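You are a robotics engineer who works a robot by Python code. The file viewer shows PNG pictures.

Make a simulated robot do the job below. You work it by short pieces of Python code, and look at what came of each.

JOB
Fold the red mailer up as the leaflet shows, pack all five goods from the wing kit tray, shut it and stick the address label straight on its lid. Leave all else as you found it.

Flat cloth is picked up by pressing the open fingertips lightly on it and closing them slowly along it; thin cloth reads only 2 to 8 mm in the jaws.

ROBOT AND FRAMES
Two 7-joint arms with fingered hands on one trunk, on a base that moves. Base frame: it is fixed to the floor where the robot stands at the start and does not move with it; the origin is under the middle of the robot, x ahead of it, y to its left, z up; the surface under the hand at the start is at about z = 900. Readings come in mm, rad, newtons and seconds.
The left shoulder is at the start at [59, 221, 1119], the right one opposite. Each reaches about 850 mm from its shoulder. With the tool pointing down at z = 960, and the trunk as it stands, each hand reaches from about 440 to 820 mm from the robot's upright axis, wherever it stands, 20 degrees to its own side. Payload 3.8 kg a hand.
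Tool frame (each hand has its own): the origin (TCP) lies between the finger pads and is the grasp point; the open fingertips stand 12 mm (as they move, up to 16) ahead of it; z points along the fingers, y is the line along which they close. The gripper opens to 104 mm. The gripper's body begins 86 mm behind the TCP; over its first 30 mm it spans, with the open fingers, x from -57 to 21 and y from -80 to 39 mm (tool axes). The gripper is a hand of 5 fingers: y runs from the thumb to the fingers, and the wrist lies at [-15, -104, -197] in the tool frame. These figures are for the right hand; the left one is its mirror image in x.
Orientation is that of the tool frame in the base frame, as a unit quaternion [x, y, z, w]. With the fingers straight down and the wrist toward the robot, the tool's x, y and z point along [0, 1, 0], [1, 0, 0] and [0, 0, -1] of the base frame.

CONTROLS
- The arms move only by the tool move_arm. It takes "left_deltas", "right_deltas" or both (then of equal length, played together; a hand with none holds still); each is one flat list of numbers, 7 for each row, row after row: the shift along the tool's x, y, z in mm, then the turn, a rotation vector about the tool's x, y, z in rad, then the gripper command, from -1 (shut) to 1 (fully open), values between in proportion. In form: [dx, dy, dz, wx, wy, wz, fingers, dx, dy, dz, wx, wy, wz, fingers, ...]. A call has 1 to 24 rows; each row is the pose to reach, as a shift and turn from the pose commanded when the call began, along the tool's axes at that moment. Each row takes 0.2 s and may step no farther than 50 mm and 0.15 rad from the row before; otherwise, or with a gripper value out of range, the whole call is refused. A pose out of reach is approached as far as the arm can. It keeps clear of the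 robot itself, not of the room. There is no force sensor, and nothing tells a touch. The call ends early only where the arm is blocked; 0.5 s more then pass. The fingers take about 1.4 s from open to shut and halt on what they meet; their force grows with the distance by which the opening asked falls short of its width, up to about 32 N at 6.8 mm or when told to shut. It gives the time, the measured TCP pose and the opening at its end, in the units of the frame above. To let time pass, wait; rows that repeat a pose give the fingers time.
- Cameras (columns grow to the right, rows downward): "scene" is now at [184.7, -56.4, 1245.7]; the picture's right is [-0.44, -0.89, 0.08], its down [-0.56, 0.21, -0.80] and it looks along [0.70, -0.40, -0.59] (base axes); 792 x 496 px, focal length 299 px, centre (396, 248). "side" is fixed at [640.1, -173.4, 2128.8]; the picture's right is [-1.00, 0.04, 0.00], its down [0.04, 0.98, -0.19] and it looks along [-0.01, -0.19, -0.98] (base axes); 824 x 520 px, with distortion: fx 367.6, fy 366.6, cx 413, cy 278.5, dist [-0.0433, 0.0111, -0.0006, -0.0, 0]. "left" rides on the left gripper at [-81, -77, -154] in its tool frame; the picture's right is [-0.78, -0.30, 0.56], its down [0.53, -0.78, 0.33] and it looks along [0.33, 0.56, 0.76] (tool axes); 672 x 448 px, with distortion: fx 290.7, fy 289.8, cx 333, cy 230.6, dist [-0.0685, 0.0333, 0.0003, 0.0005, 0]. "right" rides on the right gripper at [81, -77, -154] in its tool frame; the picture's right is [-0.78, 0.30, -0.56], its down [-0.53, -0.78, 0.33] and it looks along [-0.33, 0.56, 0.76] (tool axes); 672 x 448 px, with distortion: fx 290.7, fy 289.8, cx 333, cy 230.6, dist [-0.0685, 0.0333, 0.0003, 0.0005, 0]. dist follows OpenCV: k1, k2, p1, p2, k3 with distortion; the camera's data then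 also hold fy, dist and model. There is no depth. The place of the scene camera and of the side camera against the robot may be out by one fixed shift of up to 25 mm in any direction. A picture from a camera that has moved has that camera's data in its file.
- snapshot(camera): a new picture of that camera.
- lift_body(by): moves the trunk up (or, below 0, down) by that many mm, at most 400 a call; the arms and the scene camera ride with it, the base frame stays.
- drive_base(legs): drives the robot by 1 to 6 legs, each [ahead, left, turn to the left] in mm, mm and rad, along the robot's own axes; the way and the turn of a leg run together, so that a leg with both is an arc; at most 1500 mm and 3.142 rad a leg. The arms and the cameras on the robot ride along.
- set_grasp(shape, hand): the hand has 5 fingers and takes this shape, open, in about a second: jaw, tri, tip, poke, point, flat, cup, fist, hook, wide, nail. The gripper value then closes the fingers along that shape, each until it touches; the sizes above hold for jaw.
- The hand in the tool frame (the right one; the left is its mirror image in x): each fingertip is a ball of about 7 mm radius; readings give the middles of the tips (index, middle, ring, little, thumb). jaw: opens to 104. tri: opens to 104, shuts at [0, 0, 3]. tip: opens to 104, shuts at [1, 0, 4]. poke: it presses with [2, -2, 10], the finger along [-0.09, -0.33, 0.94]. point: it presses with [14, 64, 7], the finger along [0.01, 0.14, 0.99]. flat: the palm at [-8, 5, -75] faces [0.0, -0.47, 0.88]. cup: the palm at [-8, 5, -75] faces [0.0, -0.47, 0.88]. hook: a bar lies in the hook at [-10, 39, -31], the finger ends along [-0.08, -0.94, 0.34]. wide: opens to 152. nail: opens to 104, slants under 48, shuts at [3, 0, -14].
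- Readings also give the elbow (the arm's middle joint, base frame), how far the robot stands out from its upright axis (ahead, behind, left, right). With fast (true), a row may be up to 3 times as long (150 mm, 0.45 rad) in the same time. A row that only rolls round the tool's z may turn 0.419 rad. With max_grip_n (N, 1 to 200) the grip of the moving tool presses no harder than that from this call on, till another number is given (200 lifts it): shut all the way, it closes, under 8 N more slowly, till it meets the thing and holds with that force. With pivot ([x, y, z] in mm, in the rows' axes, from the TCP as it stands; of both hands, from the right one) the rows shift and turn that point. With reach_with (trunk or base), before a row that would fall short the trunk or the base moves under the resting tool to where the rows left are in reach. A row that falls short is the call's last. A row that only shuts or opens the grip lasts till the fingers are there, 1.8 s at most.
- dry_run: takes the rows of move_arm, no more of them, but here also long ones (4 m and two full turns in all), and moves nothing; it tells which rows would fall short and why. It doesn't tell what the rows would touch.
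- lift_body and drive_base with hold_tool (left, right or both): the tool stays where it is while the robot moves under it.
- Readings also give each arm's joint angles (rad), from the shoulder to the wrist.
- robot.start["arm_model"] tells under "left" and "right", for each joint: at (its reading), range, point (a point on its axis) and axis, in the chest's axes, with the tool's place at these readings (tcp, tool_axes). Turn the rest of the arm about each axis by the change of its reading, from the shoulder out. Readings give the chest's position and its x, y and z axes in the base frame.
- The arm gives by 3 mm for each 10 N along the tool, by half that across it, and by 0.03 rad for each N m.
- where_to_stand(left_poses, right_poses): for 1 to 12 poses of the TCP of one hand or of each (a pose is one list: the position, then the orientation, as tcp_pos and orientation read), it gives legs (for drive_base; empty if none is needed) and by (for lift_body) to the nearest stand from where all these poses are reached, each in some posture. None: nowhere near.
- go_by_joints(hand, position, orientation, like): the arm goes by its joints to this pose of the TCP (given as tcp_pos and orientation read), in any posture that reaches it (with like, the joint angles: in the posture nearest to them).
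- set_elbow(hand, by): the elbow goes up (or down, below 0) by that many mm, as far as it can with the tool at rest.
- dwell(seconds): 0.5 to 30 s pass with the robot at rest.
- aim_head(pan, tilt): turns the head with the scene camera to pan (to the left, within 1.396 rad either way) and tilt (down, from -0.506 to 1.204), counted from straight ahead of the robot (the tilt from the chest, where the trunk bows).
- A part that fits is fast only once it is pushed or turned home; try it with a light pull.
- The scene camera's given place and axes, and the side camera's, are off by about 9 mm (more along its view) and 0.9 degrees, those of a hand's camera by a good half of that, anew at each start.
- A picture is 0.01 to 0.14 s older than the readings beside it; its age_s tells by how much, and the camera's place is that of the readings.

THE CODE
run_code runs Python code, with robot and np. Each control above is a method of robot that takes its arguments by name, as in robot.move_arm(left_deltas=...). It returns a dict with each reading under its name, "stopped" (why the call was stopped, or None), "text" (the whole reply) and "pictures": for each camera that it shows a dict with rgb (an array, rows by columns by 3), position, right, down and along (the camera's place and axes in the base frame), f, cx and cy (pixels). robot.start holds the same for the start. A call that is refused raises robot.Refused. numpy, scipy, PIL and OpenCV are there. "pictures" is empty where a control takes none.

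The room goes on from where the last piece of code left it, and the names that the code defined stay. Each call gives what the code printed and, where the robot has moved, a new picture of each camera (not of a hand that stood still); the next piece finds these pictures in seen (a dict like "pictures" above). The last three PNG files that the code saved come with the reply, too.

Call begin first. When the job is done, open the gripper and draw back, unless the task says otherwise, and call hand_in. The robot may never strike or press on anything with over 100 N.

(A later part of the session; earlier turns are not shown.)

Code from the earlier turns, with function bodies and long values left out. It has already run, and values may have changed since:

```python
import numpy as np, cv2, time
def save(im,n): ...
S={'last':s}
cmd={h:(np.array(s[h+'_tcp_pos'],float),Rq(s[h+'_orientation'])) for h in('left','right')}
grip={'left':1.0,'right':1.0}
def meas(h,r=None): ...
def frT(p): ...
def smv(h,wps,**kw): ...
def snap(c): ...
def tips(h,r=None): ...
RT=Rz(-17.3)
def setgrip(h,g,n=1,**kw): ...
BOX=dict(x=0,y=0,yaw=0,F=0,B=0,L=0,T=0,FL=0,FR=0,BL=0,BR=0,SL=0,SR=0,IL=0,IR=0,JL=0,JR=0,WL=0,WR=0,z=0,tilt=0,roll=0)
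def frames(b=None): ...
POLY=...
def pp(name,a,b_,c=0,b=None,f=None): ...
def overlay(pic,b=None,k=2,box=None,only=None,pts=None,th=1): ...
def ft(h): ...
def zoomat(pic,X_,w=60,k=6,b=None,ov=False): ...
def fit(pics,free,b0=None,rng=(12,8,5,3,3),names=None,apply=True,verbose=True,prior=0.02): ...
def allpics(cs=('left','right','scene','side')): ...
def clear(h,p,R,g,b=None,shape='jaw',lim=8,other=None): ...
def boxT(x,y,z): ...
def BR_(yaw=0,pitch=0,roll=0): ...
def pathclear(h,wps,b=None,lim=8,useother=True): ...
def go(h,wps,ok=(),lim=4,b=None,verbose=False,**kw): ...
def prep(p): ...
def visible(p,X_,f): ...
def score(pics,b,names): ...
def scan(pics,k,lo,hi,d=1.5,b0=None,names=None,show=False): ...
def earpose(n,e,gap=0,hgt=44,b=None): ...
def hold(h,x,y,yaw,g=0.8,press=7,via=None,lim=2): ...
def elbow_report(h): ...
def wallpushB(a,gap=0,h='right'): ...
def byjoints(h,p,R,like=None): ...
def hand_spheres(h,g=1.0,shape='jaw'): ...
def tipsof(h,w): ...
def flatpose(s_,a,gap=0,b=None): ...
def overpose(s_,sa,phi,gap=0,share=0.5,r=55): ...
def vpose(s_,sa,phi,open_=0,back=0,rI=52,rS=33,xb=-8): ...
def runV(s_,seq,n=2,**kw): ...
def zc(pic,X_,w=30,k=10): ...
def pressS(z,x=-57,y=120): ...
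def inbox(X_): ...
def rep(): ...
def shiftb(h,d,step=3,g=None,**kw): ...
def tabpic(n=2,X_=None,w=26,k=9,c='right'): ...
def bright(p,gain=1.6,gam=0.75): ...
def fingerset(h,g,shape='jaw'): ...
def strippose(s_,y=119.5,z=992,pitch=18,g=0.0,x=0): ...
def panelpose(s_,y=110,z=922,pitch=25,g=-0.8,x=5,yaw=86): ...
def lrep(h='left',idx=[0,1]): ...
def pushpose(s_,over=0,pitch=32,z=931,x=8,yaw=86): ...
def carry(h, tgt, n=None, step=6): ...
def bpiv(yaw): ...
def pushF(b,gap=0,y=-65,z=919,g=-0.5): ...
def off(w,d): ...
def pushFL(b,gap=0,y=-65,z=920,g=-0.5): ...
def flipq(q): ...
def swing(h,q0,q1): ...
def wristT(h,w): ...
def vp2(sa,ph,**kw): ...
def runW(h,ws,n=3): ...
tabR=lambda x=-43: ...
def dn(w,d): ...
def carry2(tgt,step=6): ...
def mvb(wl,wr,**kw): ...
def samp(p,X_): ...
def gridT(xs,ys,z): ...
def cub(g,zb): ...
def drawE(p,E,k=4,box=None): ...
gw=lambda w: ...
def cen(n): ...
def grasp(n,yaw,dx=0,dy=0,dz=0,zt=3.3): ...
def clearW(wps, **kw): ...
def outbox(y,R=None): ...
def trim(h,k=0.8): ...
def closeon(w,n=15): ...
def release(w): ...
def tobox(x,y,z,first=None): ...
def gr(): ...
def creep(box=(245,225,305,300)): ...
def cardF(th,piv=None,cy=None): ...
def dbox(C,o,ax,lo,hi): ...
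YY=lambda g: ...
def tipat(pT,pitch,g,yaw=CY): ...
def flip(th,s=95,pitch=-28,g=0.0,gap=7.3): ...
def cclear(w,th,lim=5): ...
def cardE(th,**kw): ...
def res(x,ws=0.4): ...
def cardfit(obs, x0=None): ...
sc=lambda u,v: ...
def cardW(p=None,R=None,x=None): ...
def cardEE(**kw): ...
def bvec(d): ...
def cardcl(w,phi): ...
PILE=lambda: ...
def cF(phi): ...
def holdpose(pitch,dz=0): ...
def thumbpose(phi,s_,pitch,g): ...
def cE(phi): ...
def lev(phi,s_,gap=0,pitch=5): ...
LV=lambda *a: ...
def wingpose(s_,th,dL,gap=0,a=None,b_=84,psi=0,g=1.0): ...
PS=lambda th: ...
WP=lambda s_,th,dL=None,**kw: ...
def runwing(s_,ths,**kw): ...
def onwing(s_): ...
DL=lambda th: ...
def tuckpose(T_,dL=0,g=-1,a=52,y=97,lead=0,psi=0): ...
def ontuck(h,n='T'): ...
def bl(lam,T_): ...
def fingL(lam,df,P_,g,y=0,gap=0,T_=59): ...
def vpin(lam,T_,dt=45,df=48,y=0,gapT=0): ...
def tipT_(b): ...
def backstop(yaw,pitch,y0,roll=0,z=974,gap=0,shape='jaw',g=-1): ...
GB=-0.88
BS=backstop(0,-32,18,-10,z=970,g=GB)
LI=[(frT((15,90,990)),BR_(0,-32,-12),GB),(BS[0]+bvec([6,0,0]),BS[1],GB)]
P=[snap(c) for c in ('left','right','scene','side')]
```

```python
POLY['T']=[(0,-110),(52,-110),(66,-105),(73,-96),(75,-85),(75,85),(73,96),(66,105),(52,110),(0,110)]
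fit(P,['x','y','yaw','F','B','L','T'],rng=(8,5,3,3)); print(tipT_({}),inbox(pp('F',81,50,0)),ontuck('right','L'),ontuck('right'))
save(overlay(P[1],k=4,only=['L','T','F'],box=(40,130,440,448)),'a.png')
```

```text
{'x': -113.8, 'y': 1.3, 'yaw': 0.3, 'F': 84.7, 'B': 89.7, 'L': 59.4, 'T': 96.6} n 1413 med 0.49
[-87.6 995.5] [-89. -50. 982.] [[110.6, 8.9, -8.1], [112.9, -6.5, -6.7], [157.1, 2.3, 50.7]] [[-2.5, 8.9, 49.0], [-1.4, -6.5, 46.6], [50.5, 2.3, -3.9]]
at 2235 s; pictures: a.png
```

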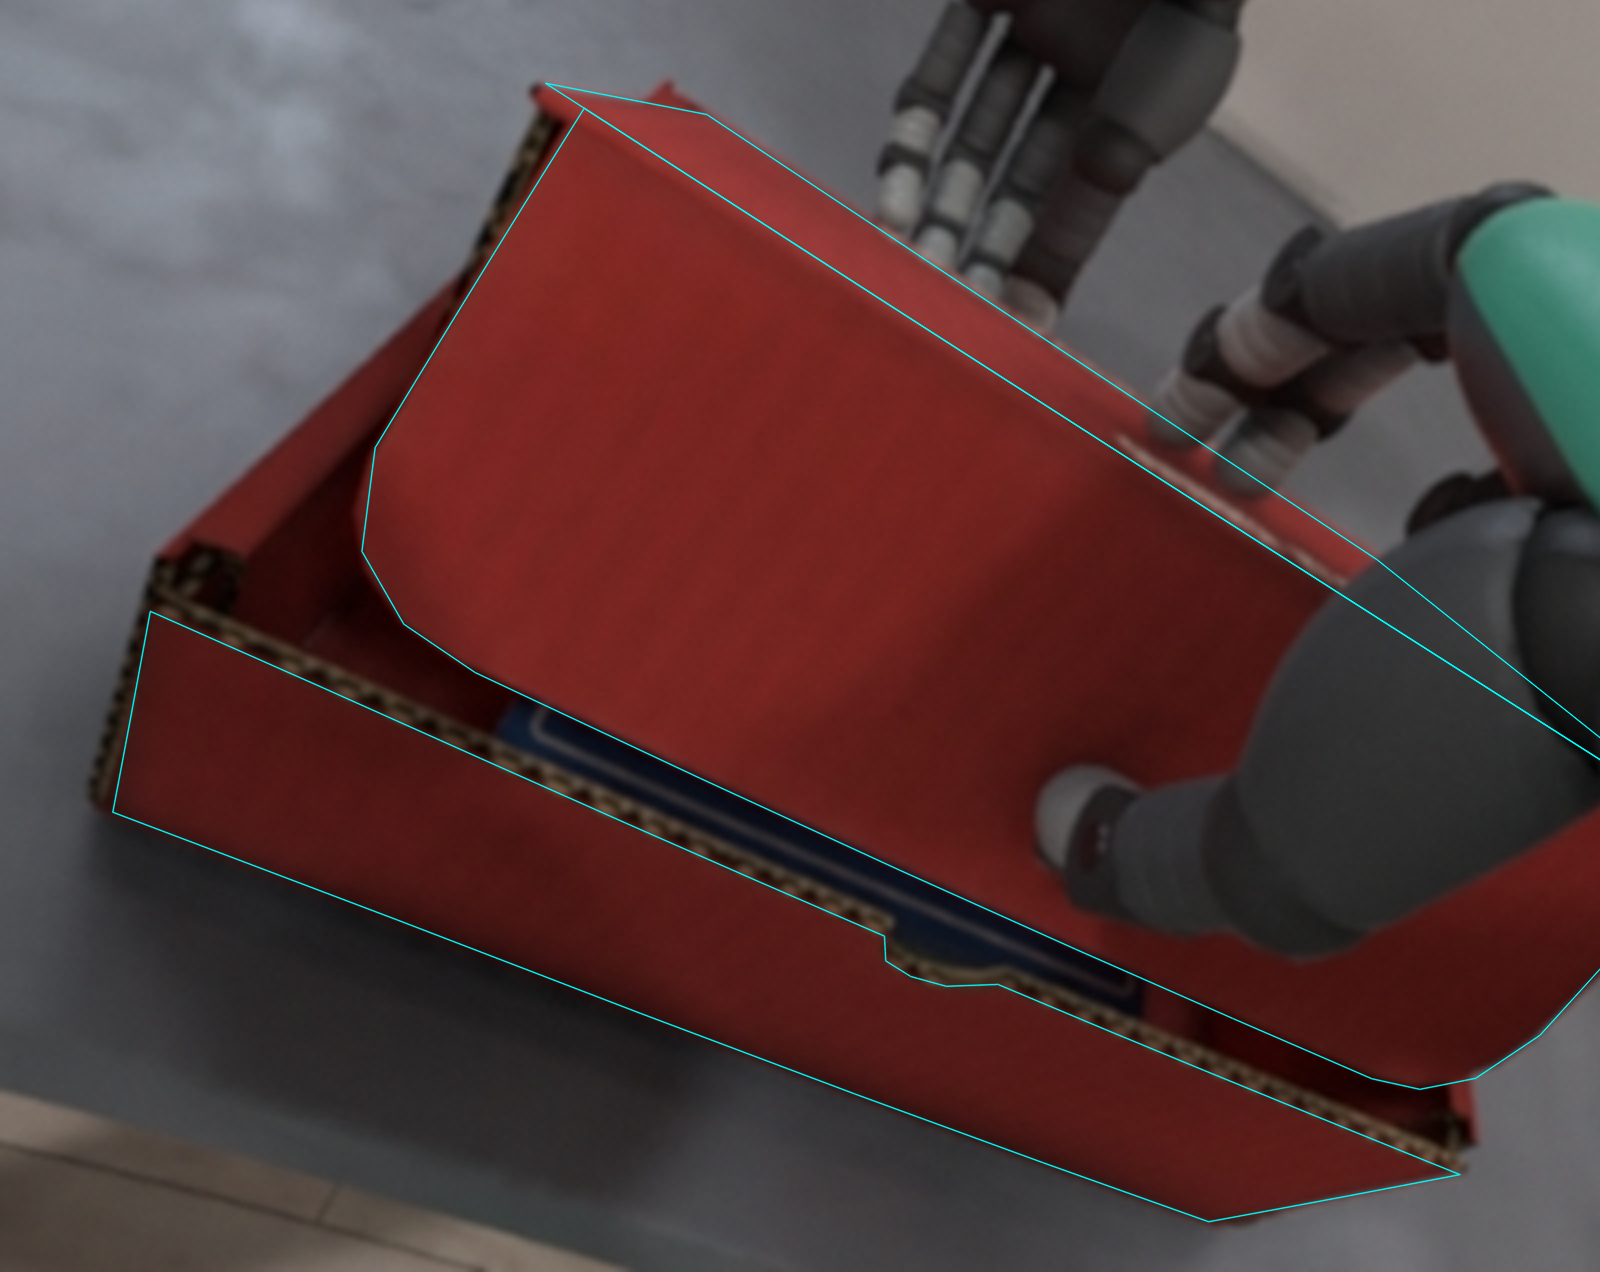

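```python
BOX.update(x=-114.2,y=1.6,yaw=0.1,F=86)
smv('right',[vpin(150.5,106.5,45,48,0,-3.5)[0]],step=3,rstep=0.06,verbose=True); setgrip('right',grip['right'],1,verbose=False)
BOX.update(bl(149,104))
P=[snap(c) for c in ('left','right','scene','side')]
fit(P,['x','y','yaw','B','L','T'],rng=(8,5,3)); print(tipT_({}),inbox(pp('F',81,50,0)),ontuck('right','L'),ontuck('right'),ft('right')[[0,1,4]].tolist(),inbox(tips('left'))[4])
save(overlay(P[1],k=4,only=['L','T','F'],box=(40,130,440,448)),'a.png')
```

```text
right at [-158.4    1.1 1036.4] err [-1.8 -0.4  2.5] rot [-0.1  0.3  0.3] w 59.3
{'x': -113.6, 'y': 1.5, 'yaw': 0.2, 'B': 89.9, 'L': 58.6, 'T': 103.9} n 1436 med 0.5
[-78.7 993.6] [-87.2 -50.  982.1] [[111.6, 8.3, -8.5], [112.9, -7.7, -7.7], [153.7, 0.1, 50.0]] [[3.2, 8.3, 48.1], [3.6, -7.7, 46.6], [49.9, 0.1, -6.9]] [[8.1, 37.3, 3.8], [-7.9, 35.9, 3.2], [0.1, -34.8, 3.1]] [ 90.3  19.8 974.1]
at 2236 s; pictures: scene, right, side, a.png
```

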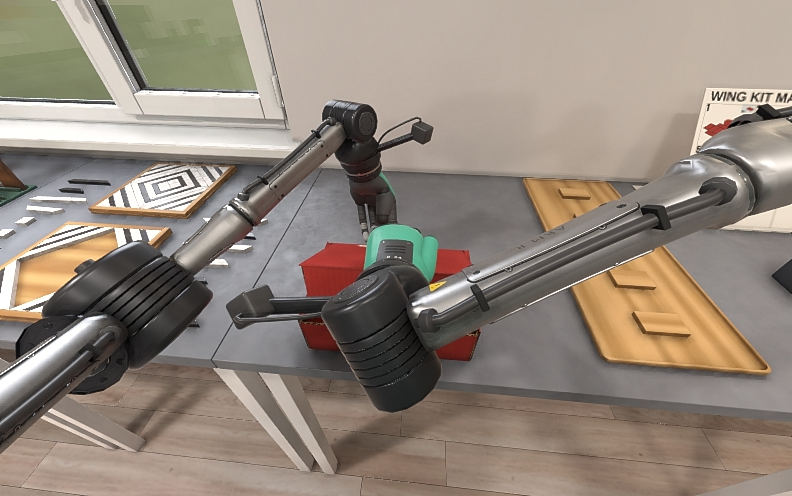

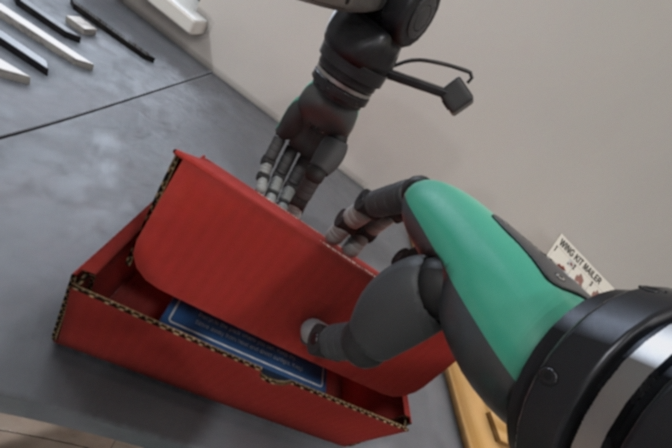

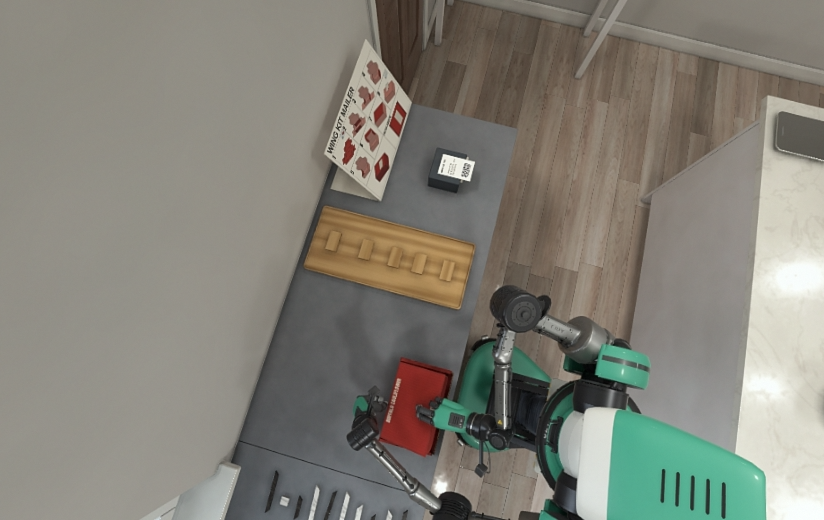

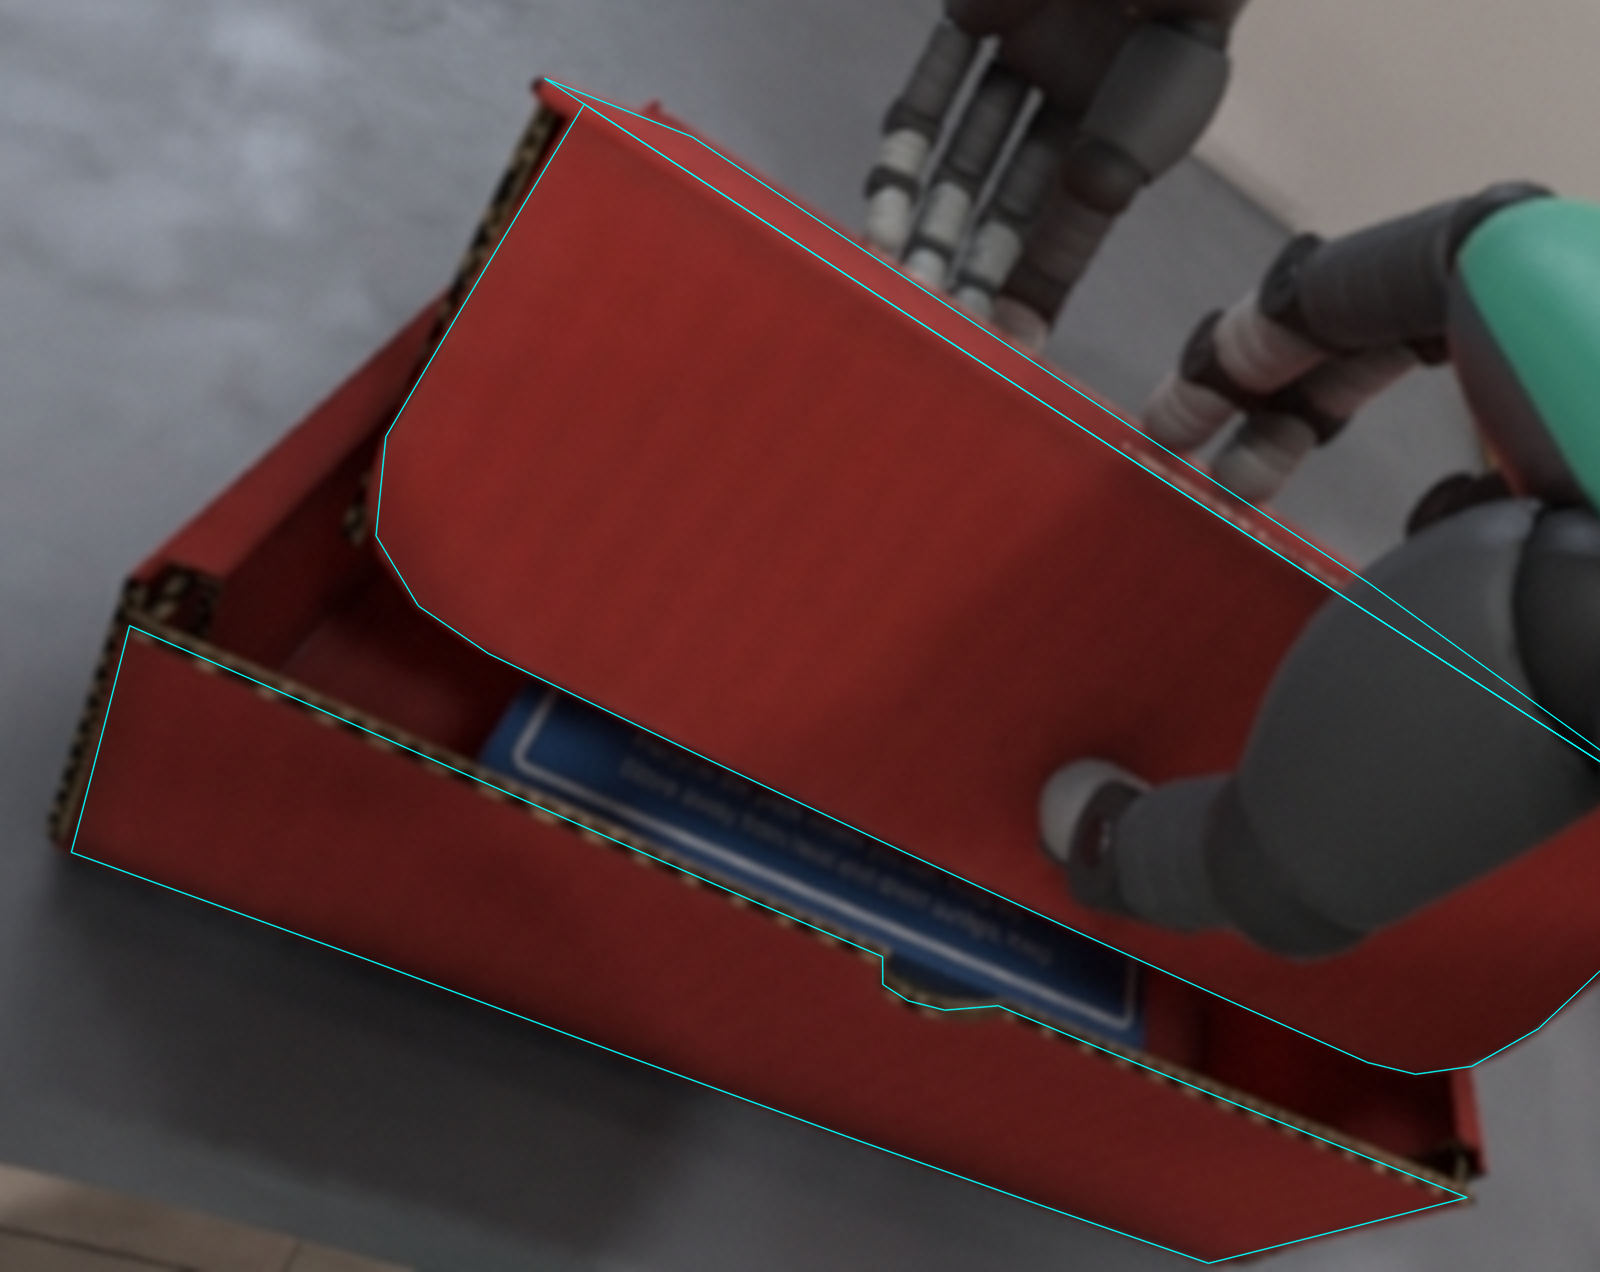

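```python
BOX.update(x=-114.2,y=1.6,yaw=0.1)
smv('right',[vpin(*a)[0] for a in ((153.5,106,44,48,0,-3.5),(157,105.5,43,48,0,-3.5),(160.5,104.5,42,48,0,-3.5))],step=5,rstep=0.06,verbose=True)
BOX.update(bl(158.5,102))
P=[snap(c) for c in ('left','right','scene','side')]
save(overlay(P[1],k=4,only=['L','T','F'],box=(40,130,440,448)),'a.png')
print(inbox(tips('right'))[[0,1,4]].tolist())
```

```text
right at [-165.     1.7 1015.5] err [-0.8  0.2  2.1] rot [-0.1  0.   0. ] w 51.4
[[-18.1, 8.4, 1029.9], [-20.2, -7.9, 1030.9], [-75.5, 0.1, 996.8]]
at 2238 s; pictures: scene, right, side, a.png
```

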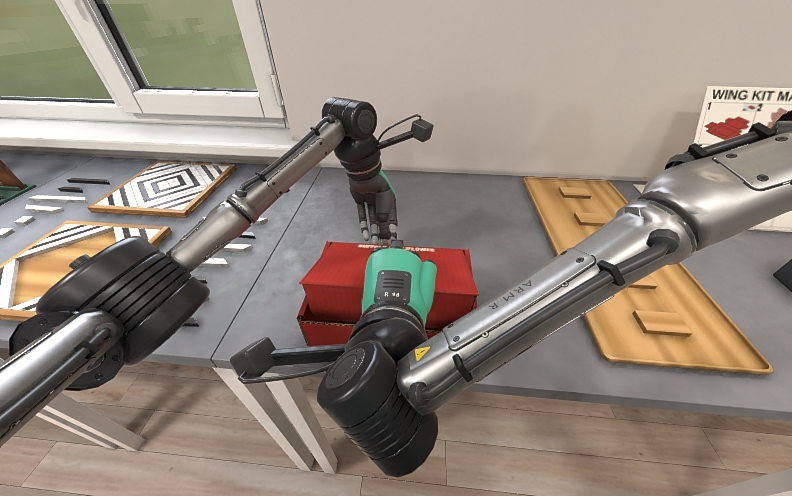

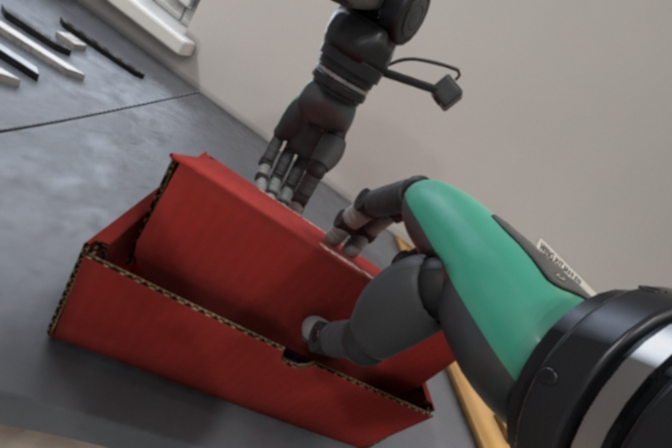

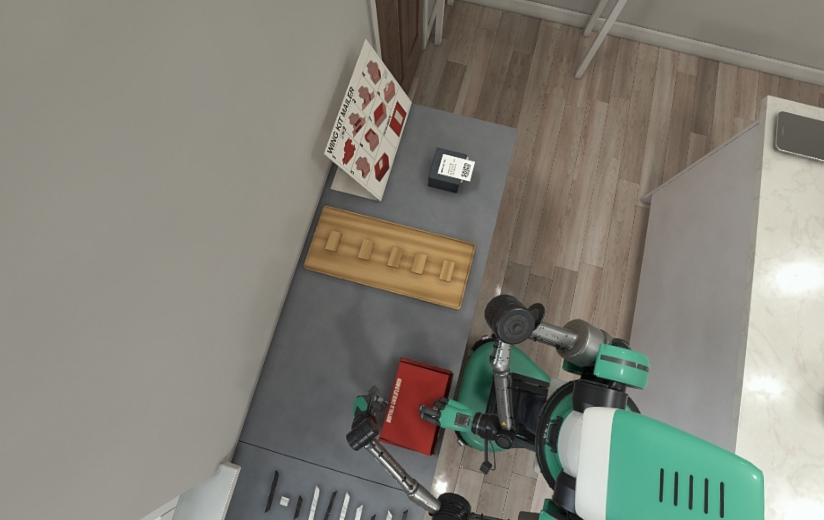

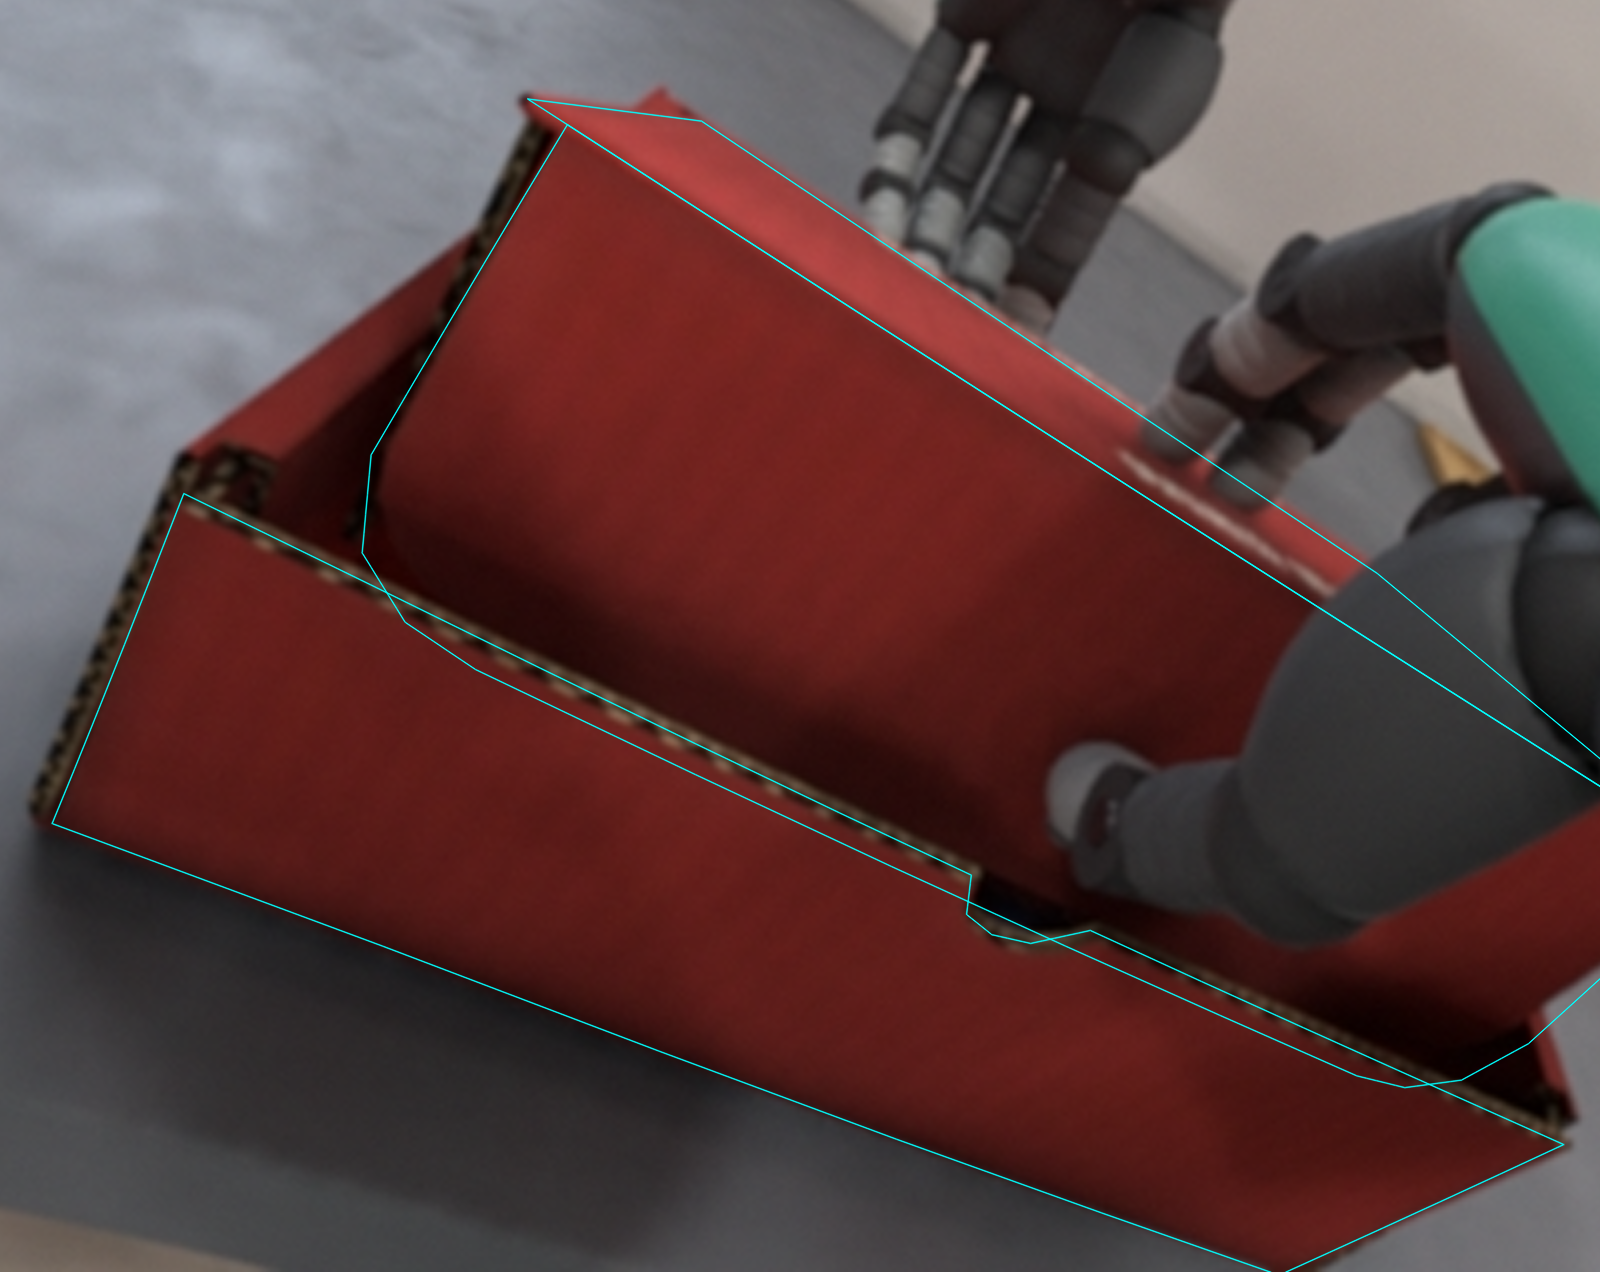

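```python
ws=[fingL(*a)[0] for a in ((161.5,48,24,0.02),(163.5,47,14,0.1),(168,46,6,0.1),(173,45,0,0.1),(178,44,-4,0.1))]
smv('right',ws,step=5,rstep=0.07,verbose=True)
BOX.update(bl(176,90))
P=[snap(c) for c in ('left','right','scene','side')]
fit(P,['x','y','yaw','F','B','L'],rng=(8,5,3),names=['0','F','B','L','SL','SR','JL','JR']); print(ontuck('right','L'),inbox(tips('right'))[[0,1,4]].tolist())
save(overlay(P[1],k=2,only=['L','F']),'a.png')
```

```text
right at [-182.2    2.9 1002.2] err [ 0.6 -1.   1.2] rot [-0.4  0.1  0. ] w 56.0
{'x': -113.8, 'y': 2.5, 'yaw': 0.5, 'F': 87.5, 'B': 89.4, 'L': 90.0} n 1238 med 0.48
[[114.8, 8.6, -12.9], [116.3, -8.3, -12.7], [186.4, 1.6, -17.4]] [[-32.4, 8.6, 996.2], [-33.9, -8.3, 996.1], [-104.0, 1.6, 1001.4]]
at 2241 s; pictures: scene, right, side, a.png
```

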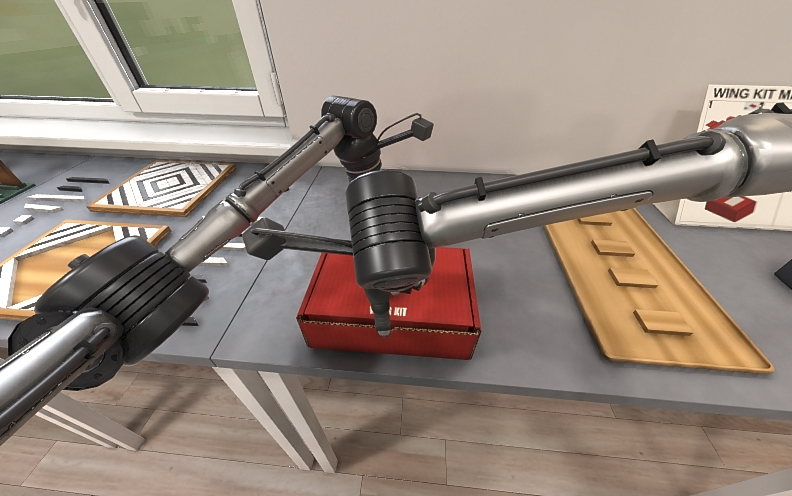

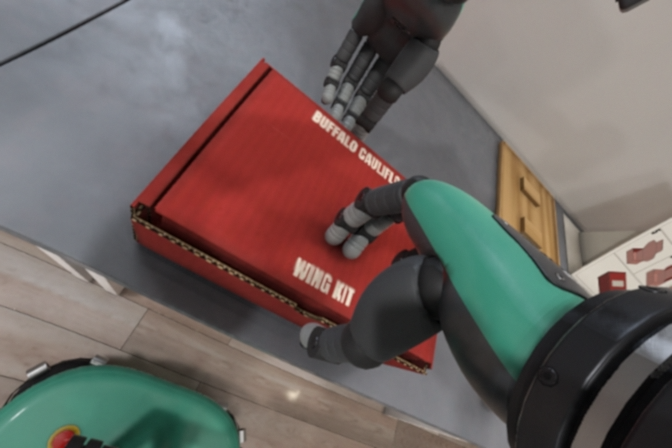

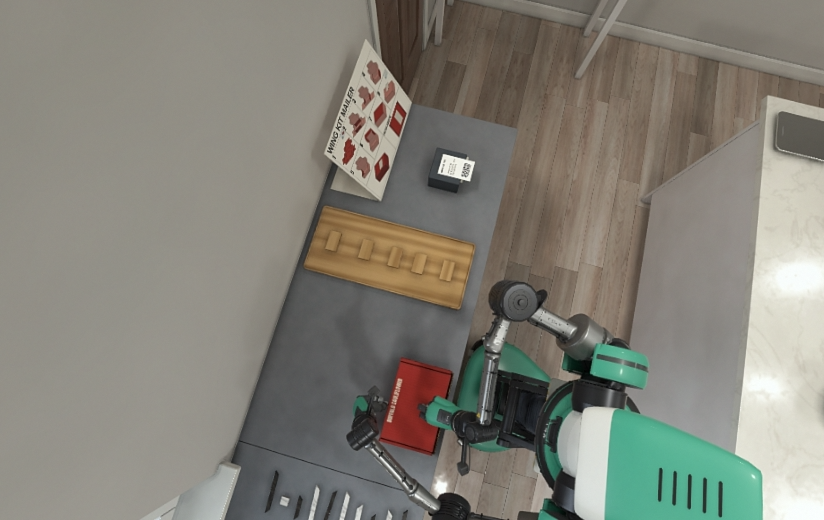

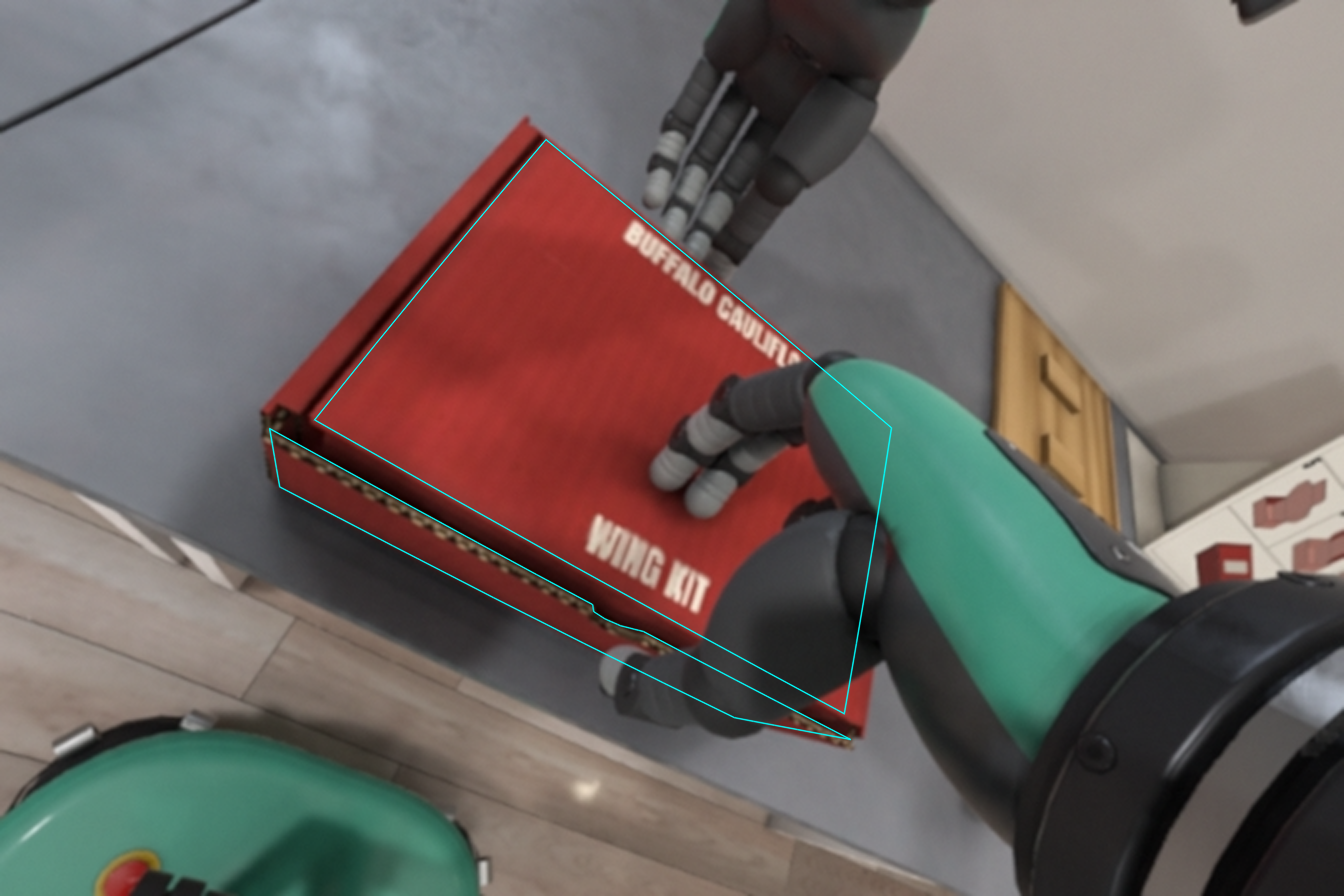

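```python
for i in range(4):
    shiftb('right',(0,0,-2.2),step=2.2); e=RT.T@(meas('right')[0]-cmd['right'][0]); print(inbox(tips('right'))[[0,1]].tolist(),e.round(1))
    if e[2]>4.5: break
P=[snap(c) for c in ('left','right','scene','side')]
save(np.hstack([zoomat(P[1],boxT(-78,115,985),45,8),zoomat(P[2],boxT(-78,115,985),30,12)]),'a.png'); save(zoomat(P[2],boxT(0,0,985),110,5),'b.png')
```

```text
[[-33.5, 10.6, 994.1], [-34.5, -6.4, 994.3]] [-0.1  0.8  1.6]
[[-34.4, 9.2, 993.0], [-35.4, -7.8, 993.3]] [-0.9 -0.6  2.7]
[[-33.9, 10.3, 988.0], [-34.1, -7.0, 988.5]] [0.4 0.3 0.2]
[[-34.1, 10.7, 990.0], [-34.6, -6.9, 990.1]] [-0.1  0.4  3.9]
at 2243 s; pictures: scene, right, side, a.png, b.png
```

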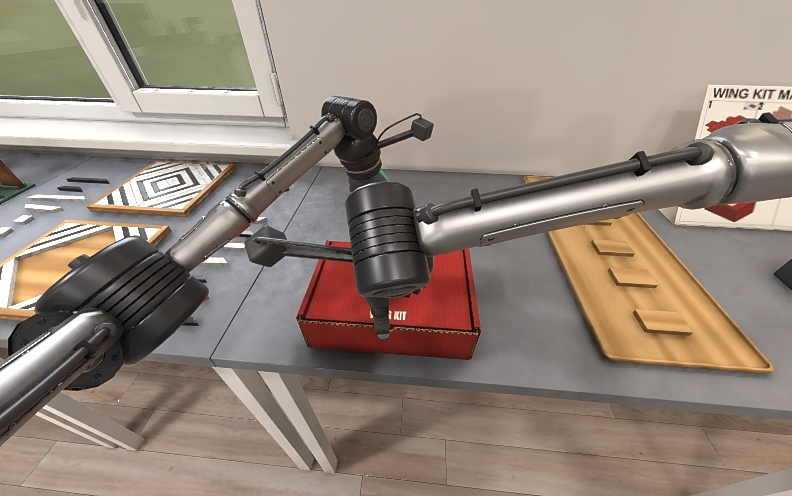

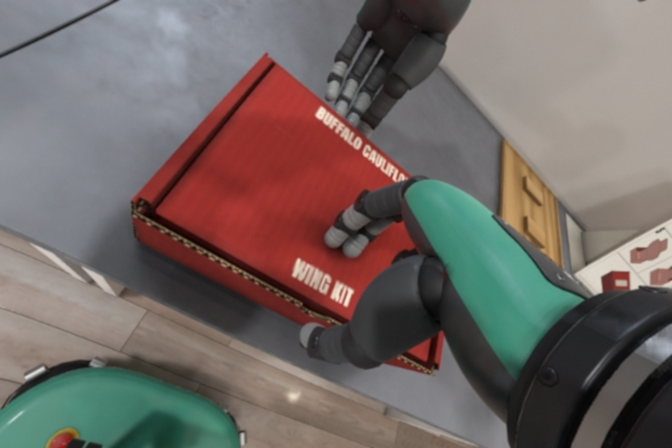

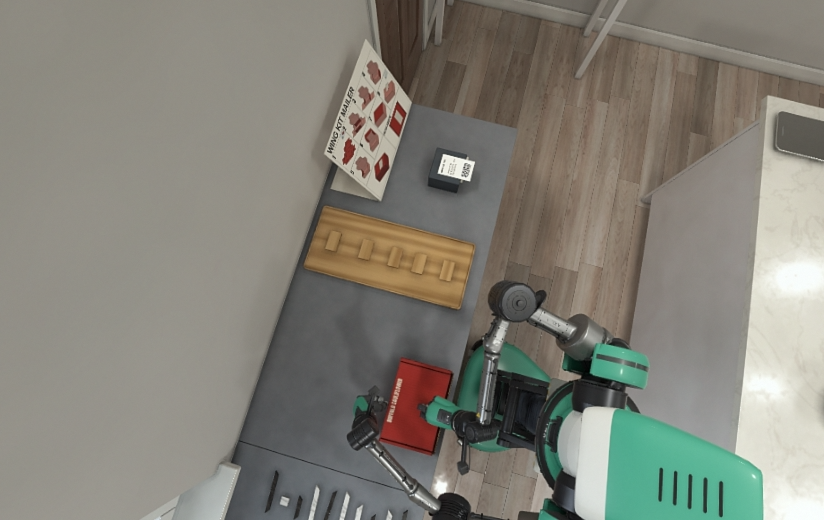

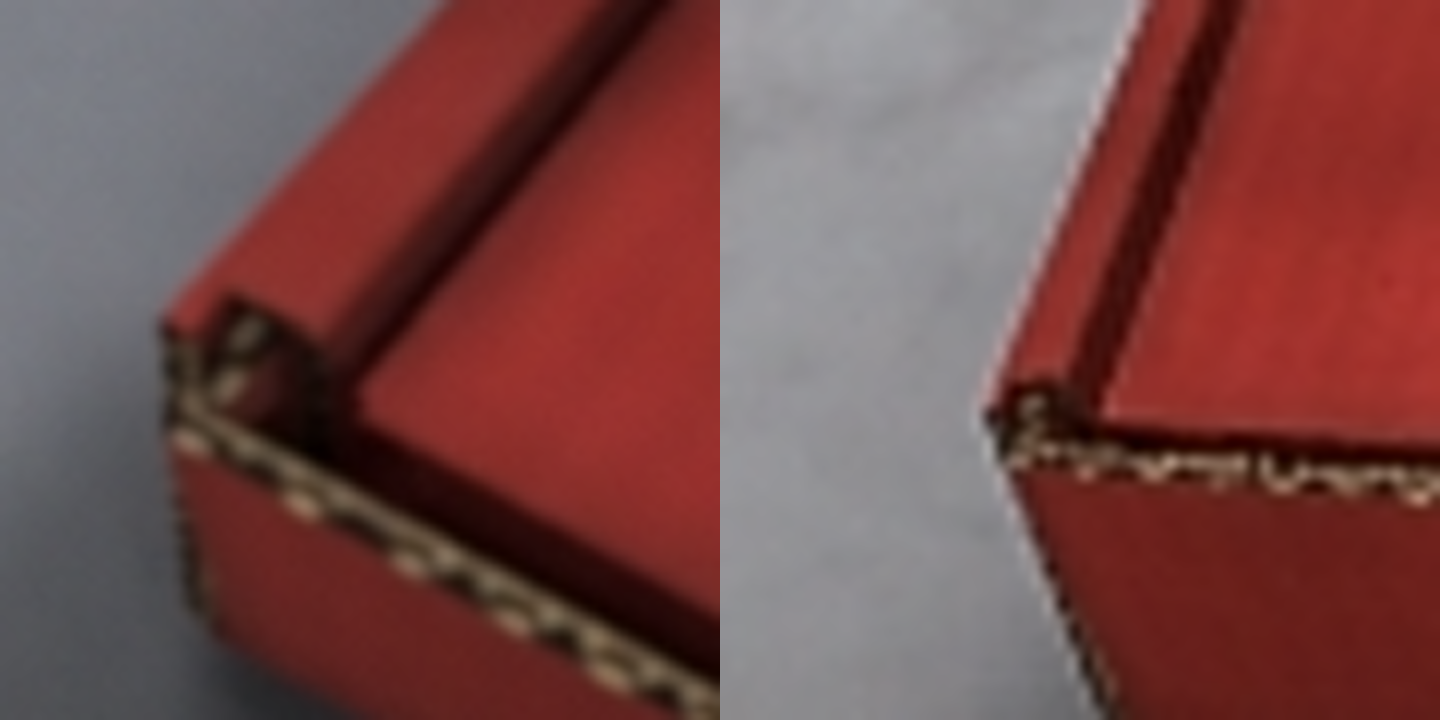

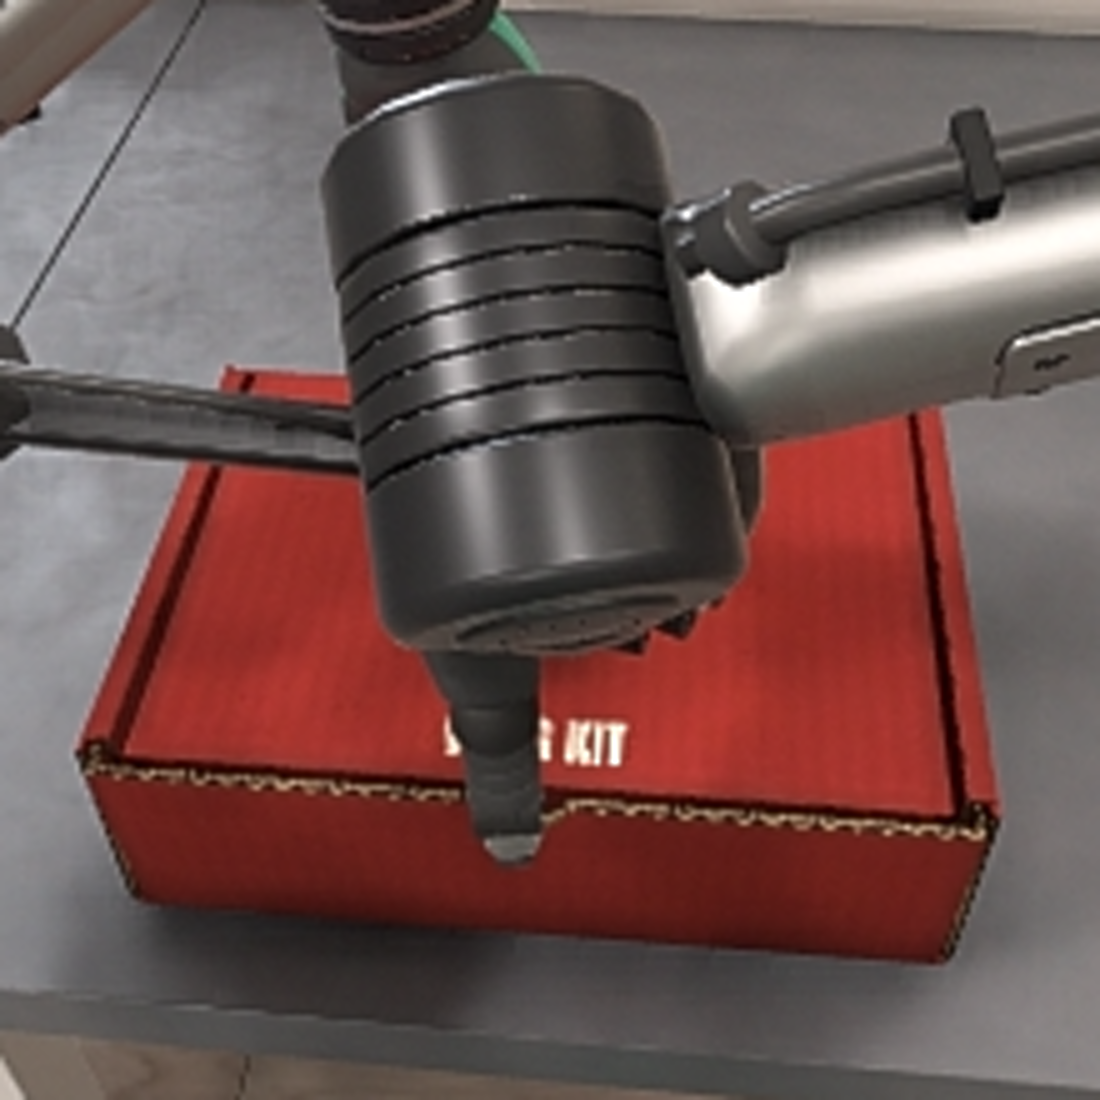

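```python
Wb=frames()['0']
Fp=cmd['right'][0]+cmd['right'][1]@np.array([-2.5,YY(grip['right']),3.7]); print(inbox(Fp))
def holdF(P_,g): R=BR_(0,P_); return (Fp-R@np.array([-2.5,YY(g),3.7]),R,g)
def thumbF(xt,zt):
    d=(Fp-boxT(xt,0,zt))@Wb[:3,:3]; P_=np.degrees(np.arctan2(d[2],d[0])); gs=np.linspace(-1,1,201); return holdF(P_,float(np.interp(np.hypot(d[0],d[2])-0.8,2*YY(gs),gs)))
ws=[thumbF(-108,985),thumbF(-106,962),thumbF(-97,961)]
print([clear('right',*w,shape='tri',lim=6) for w in ws])
smv('right',ws,step=3,rstep=0.05,verbose=True); print(inbox(tips('right'))[[0,1,4]].tolist())
smv('right',[thumbF(-93,961),thumbF(-89,961)],step=1.5,rstep=0.03,verbose=True); setgrip('right',grip['right'],2,verbose=False); print(inbox(tips('right'))[[0,1,4]].tolist(),inbox(tips('left'))[4])
P=allpics(); fit(P,['x','y','yaw','F','B','L'],rng=(5,3),names=['0','F','B','L','SL','SR','JL','JR'])
save(np.hstack([zoomat(P[1],boxT(-78,115,985),45,8),zoomat(P[2],boxT(-78,115,985),30,12)]),'a.png')
```

```text
[-33.5  -0.7 986. ]
[{'L': ('middle2', -6.1)}, {'L': ('index2', -6.1)}, {'F': ('thumb3', 3.8), 'L': ('index2', -6.1)}]
right at [-182.1    4.5  979.1] err [-2.   0.8  2. ] rot [ 0.1 -0.1  0.3] w 51.7
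[[-36.5, 11.6, 988.0], [-38.6, -6.0, 987.9], [-99.0, 2.7, 962.7]]
right at [-176.5    4.1  979.7] err [-0.2  0.3  2.7] rot [-0.3 -0.2  0.4] w 46.2
[[-33.9, 10.5, 988.7], [-34.0, -6.1, 988.1], [-89.9, 1.7, 964.8]] [ 89.9  18.1 973.8]
{'x': -113.9, 'y': 2.1, 'yaw': 0.7, 'F': 88.4, 'B': 89.2, 'L': 91.9} n 1260 med 0.49
at 2248 s; pictures: scene, right, side, a.png
```

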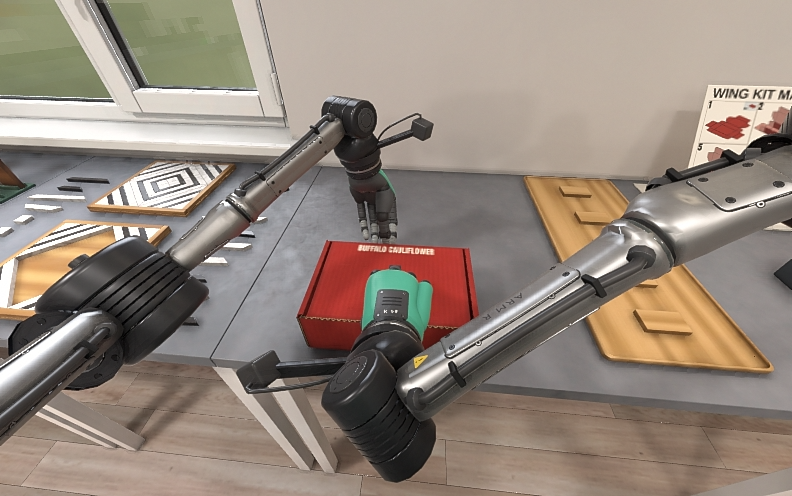

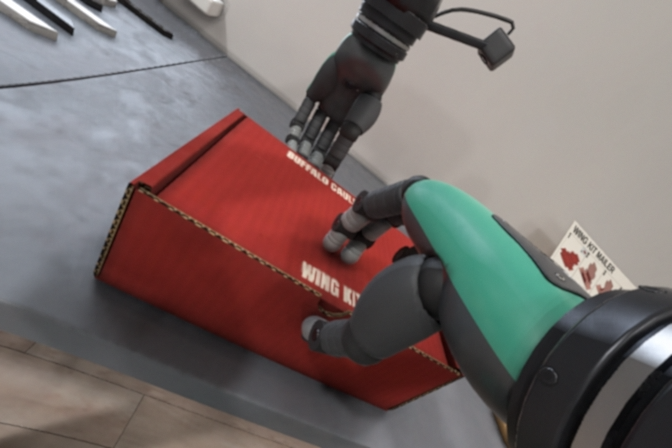

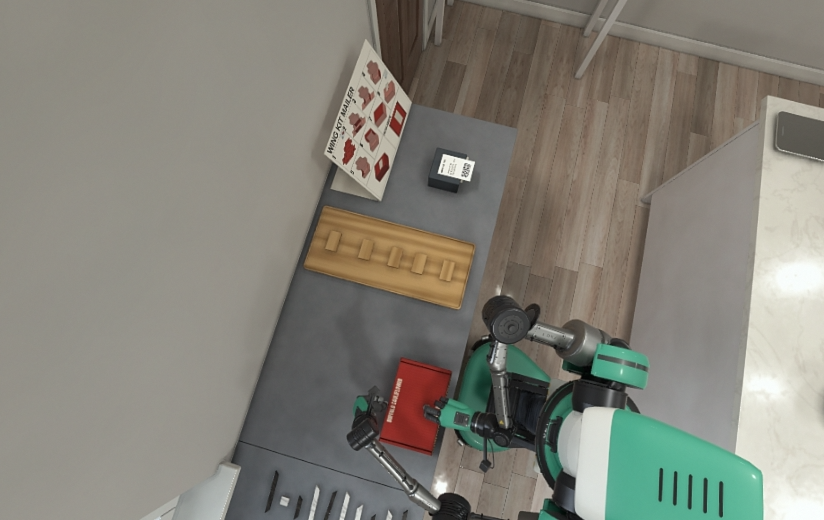

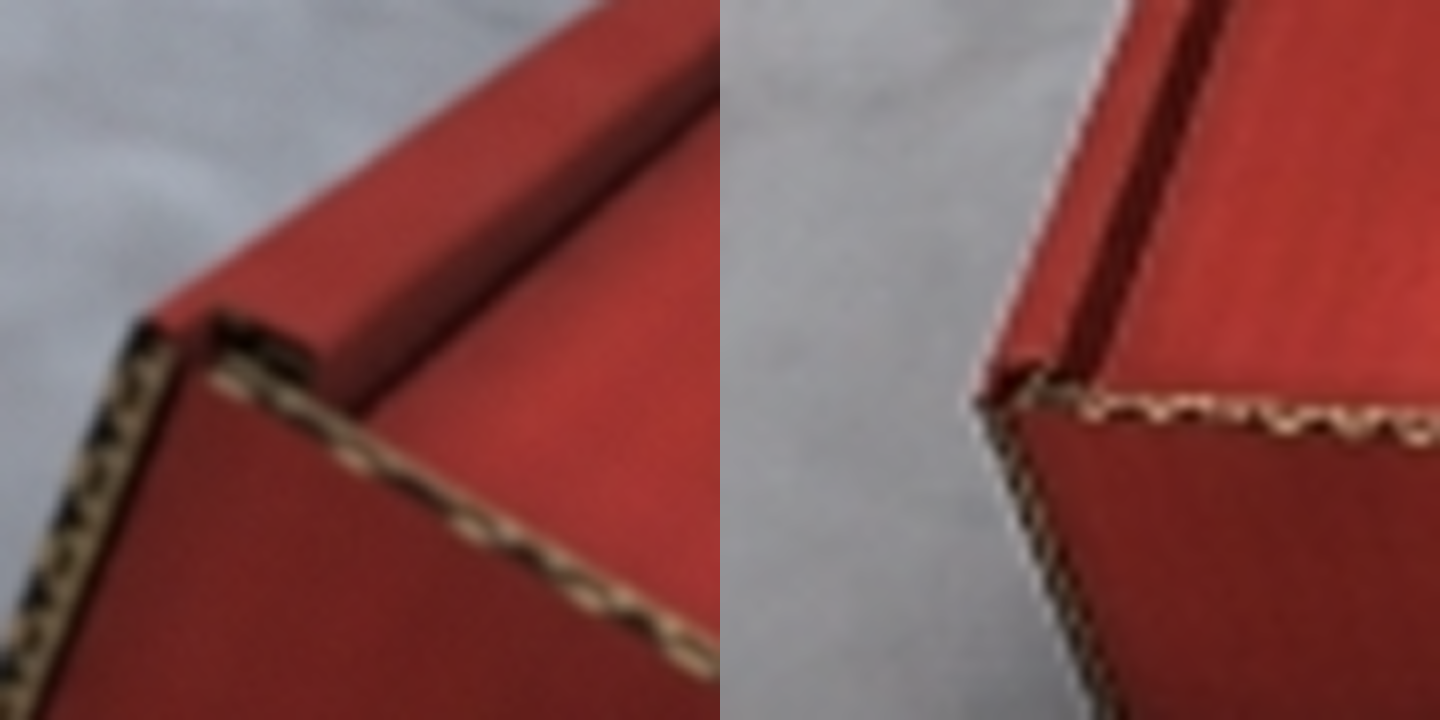

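```python
for i in range(3): r=robot.dwell(seconds=30); S['last']=r
smv('right',[thumbF(-98,961),thumbF(-108,963)],step=2.5,rstep=0.04,verbose=False)
shiftb('right',(0,0,10),step=2); shiftb('right',(0,0,45),step=12)
shiftb('left',(15,0,0),step=4)
go('left',[(cmd['left'][0]+RT@np.array([10,60,30]),cmd['left'][1],GB),(frT((-10,215,1050)),BR_(0,-20,-15),-0.3)],step=18,rstep=0.1)
P=allpics(); fit(P,['x','y','yaw','F','B','L'],rng=(8,5,3),names=['0','F','B','L','SL','SR','JL','JR'])
save(np.hstack([zoomat(P[1],boxT(-78,115,985),45,8),zoomat(P[2],boxT(-78,115,985),30,12)]),'a.png'); save(overlay(P[0],k=2,only=['L','F','SL','B']),'b.png')
```

```text
{'x': -113.7, 'y': 2.5, 'yaw': 0.4, 'F': 88.4, 'B': 88.0, 'L': 94.9} n 1136 med 0.43
at 2347 s; pictures: scene, right, left, side, a.png, b.png
```

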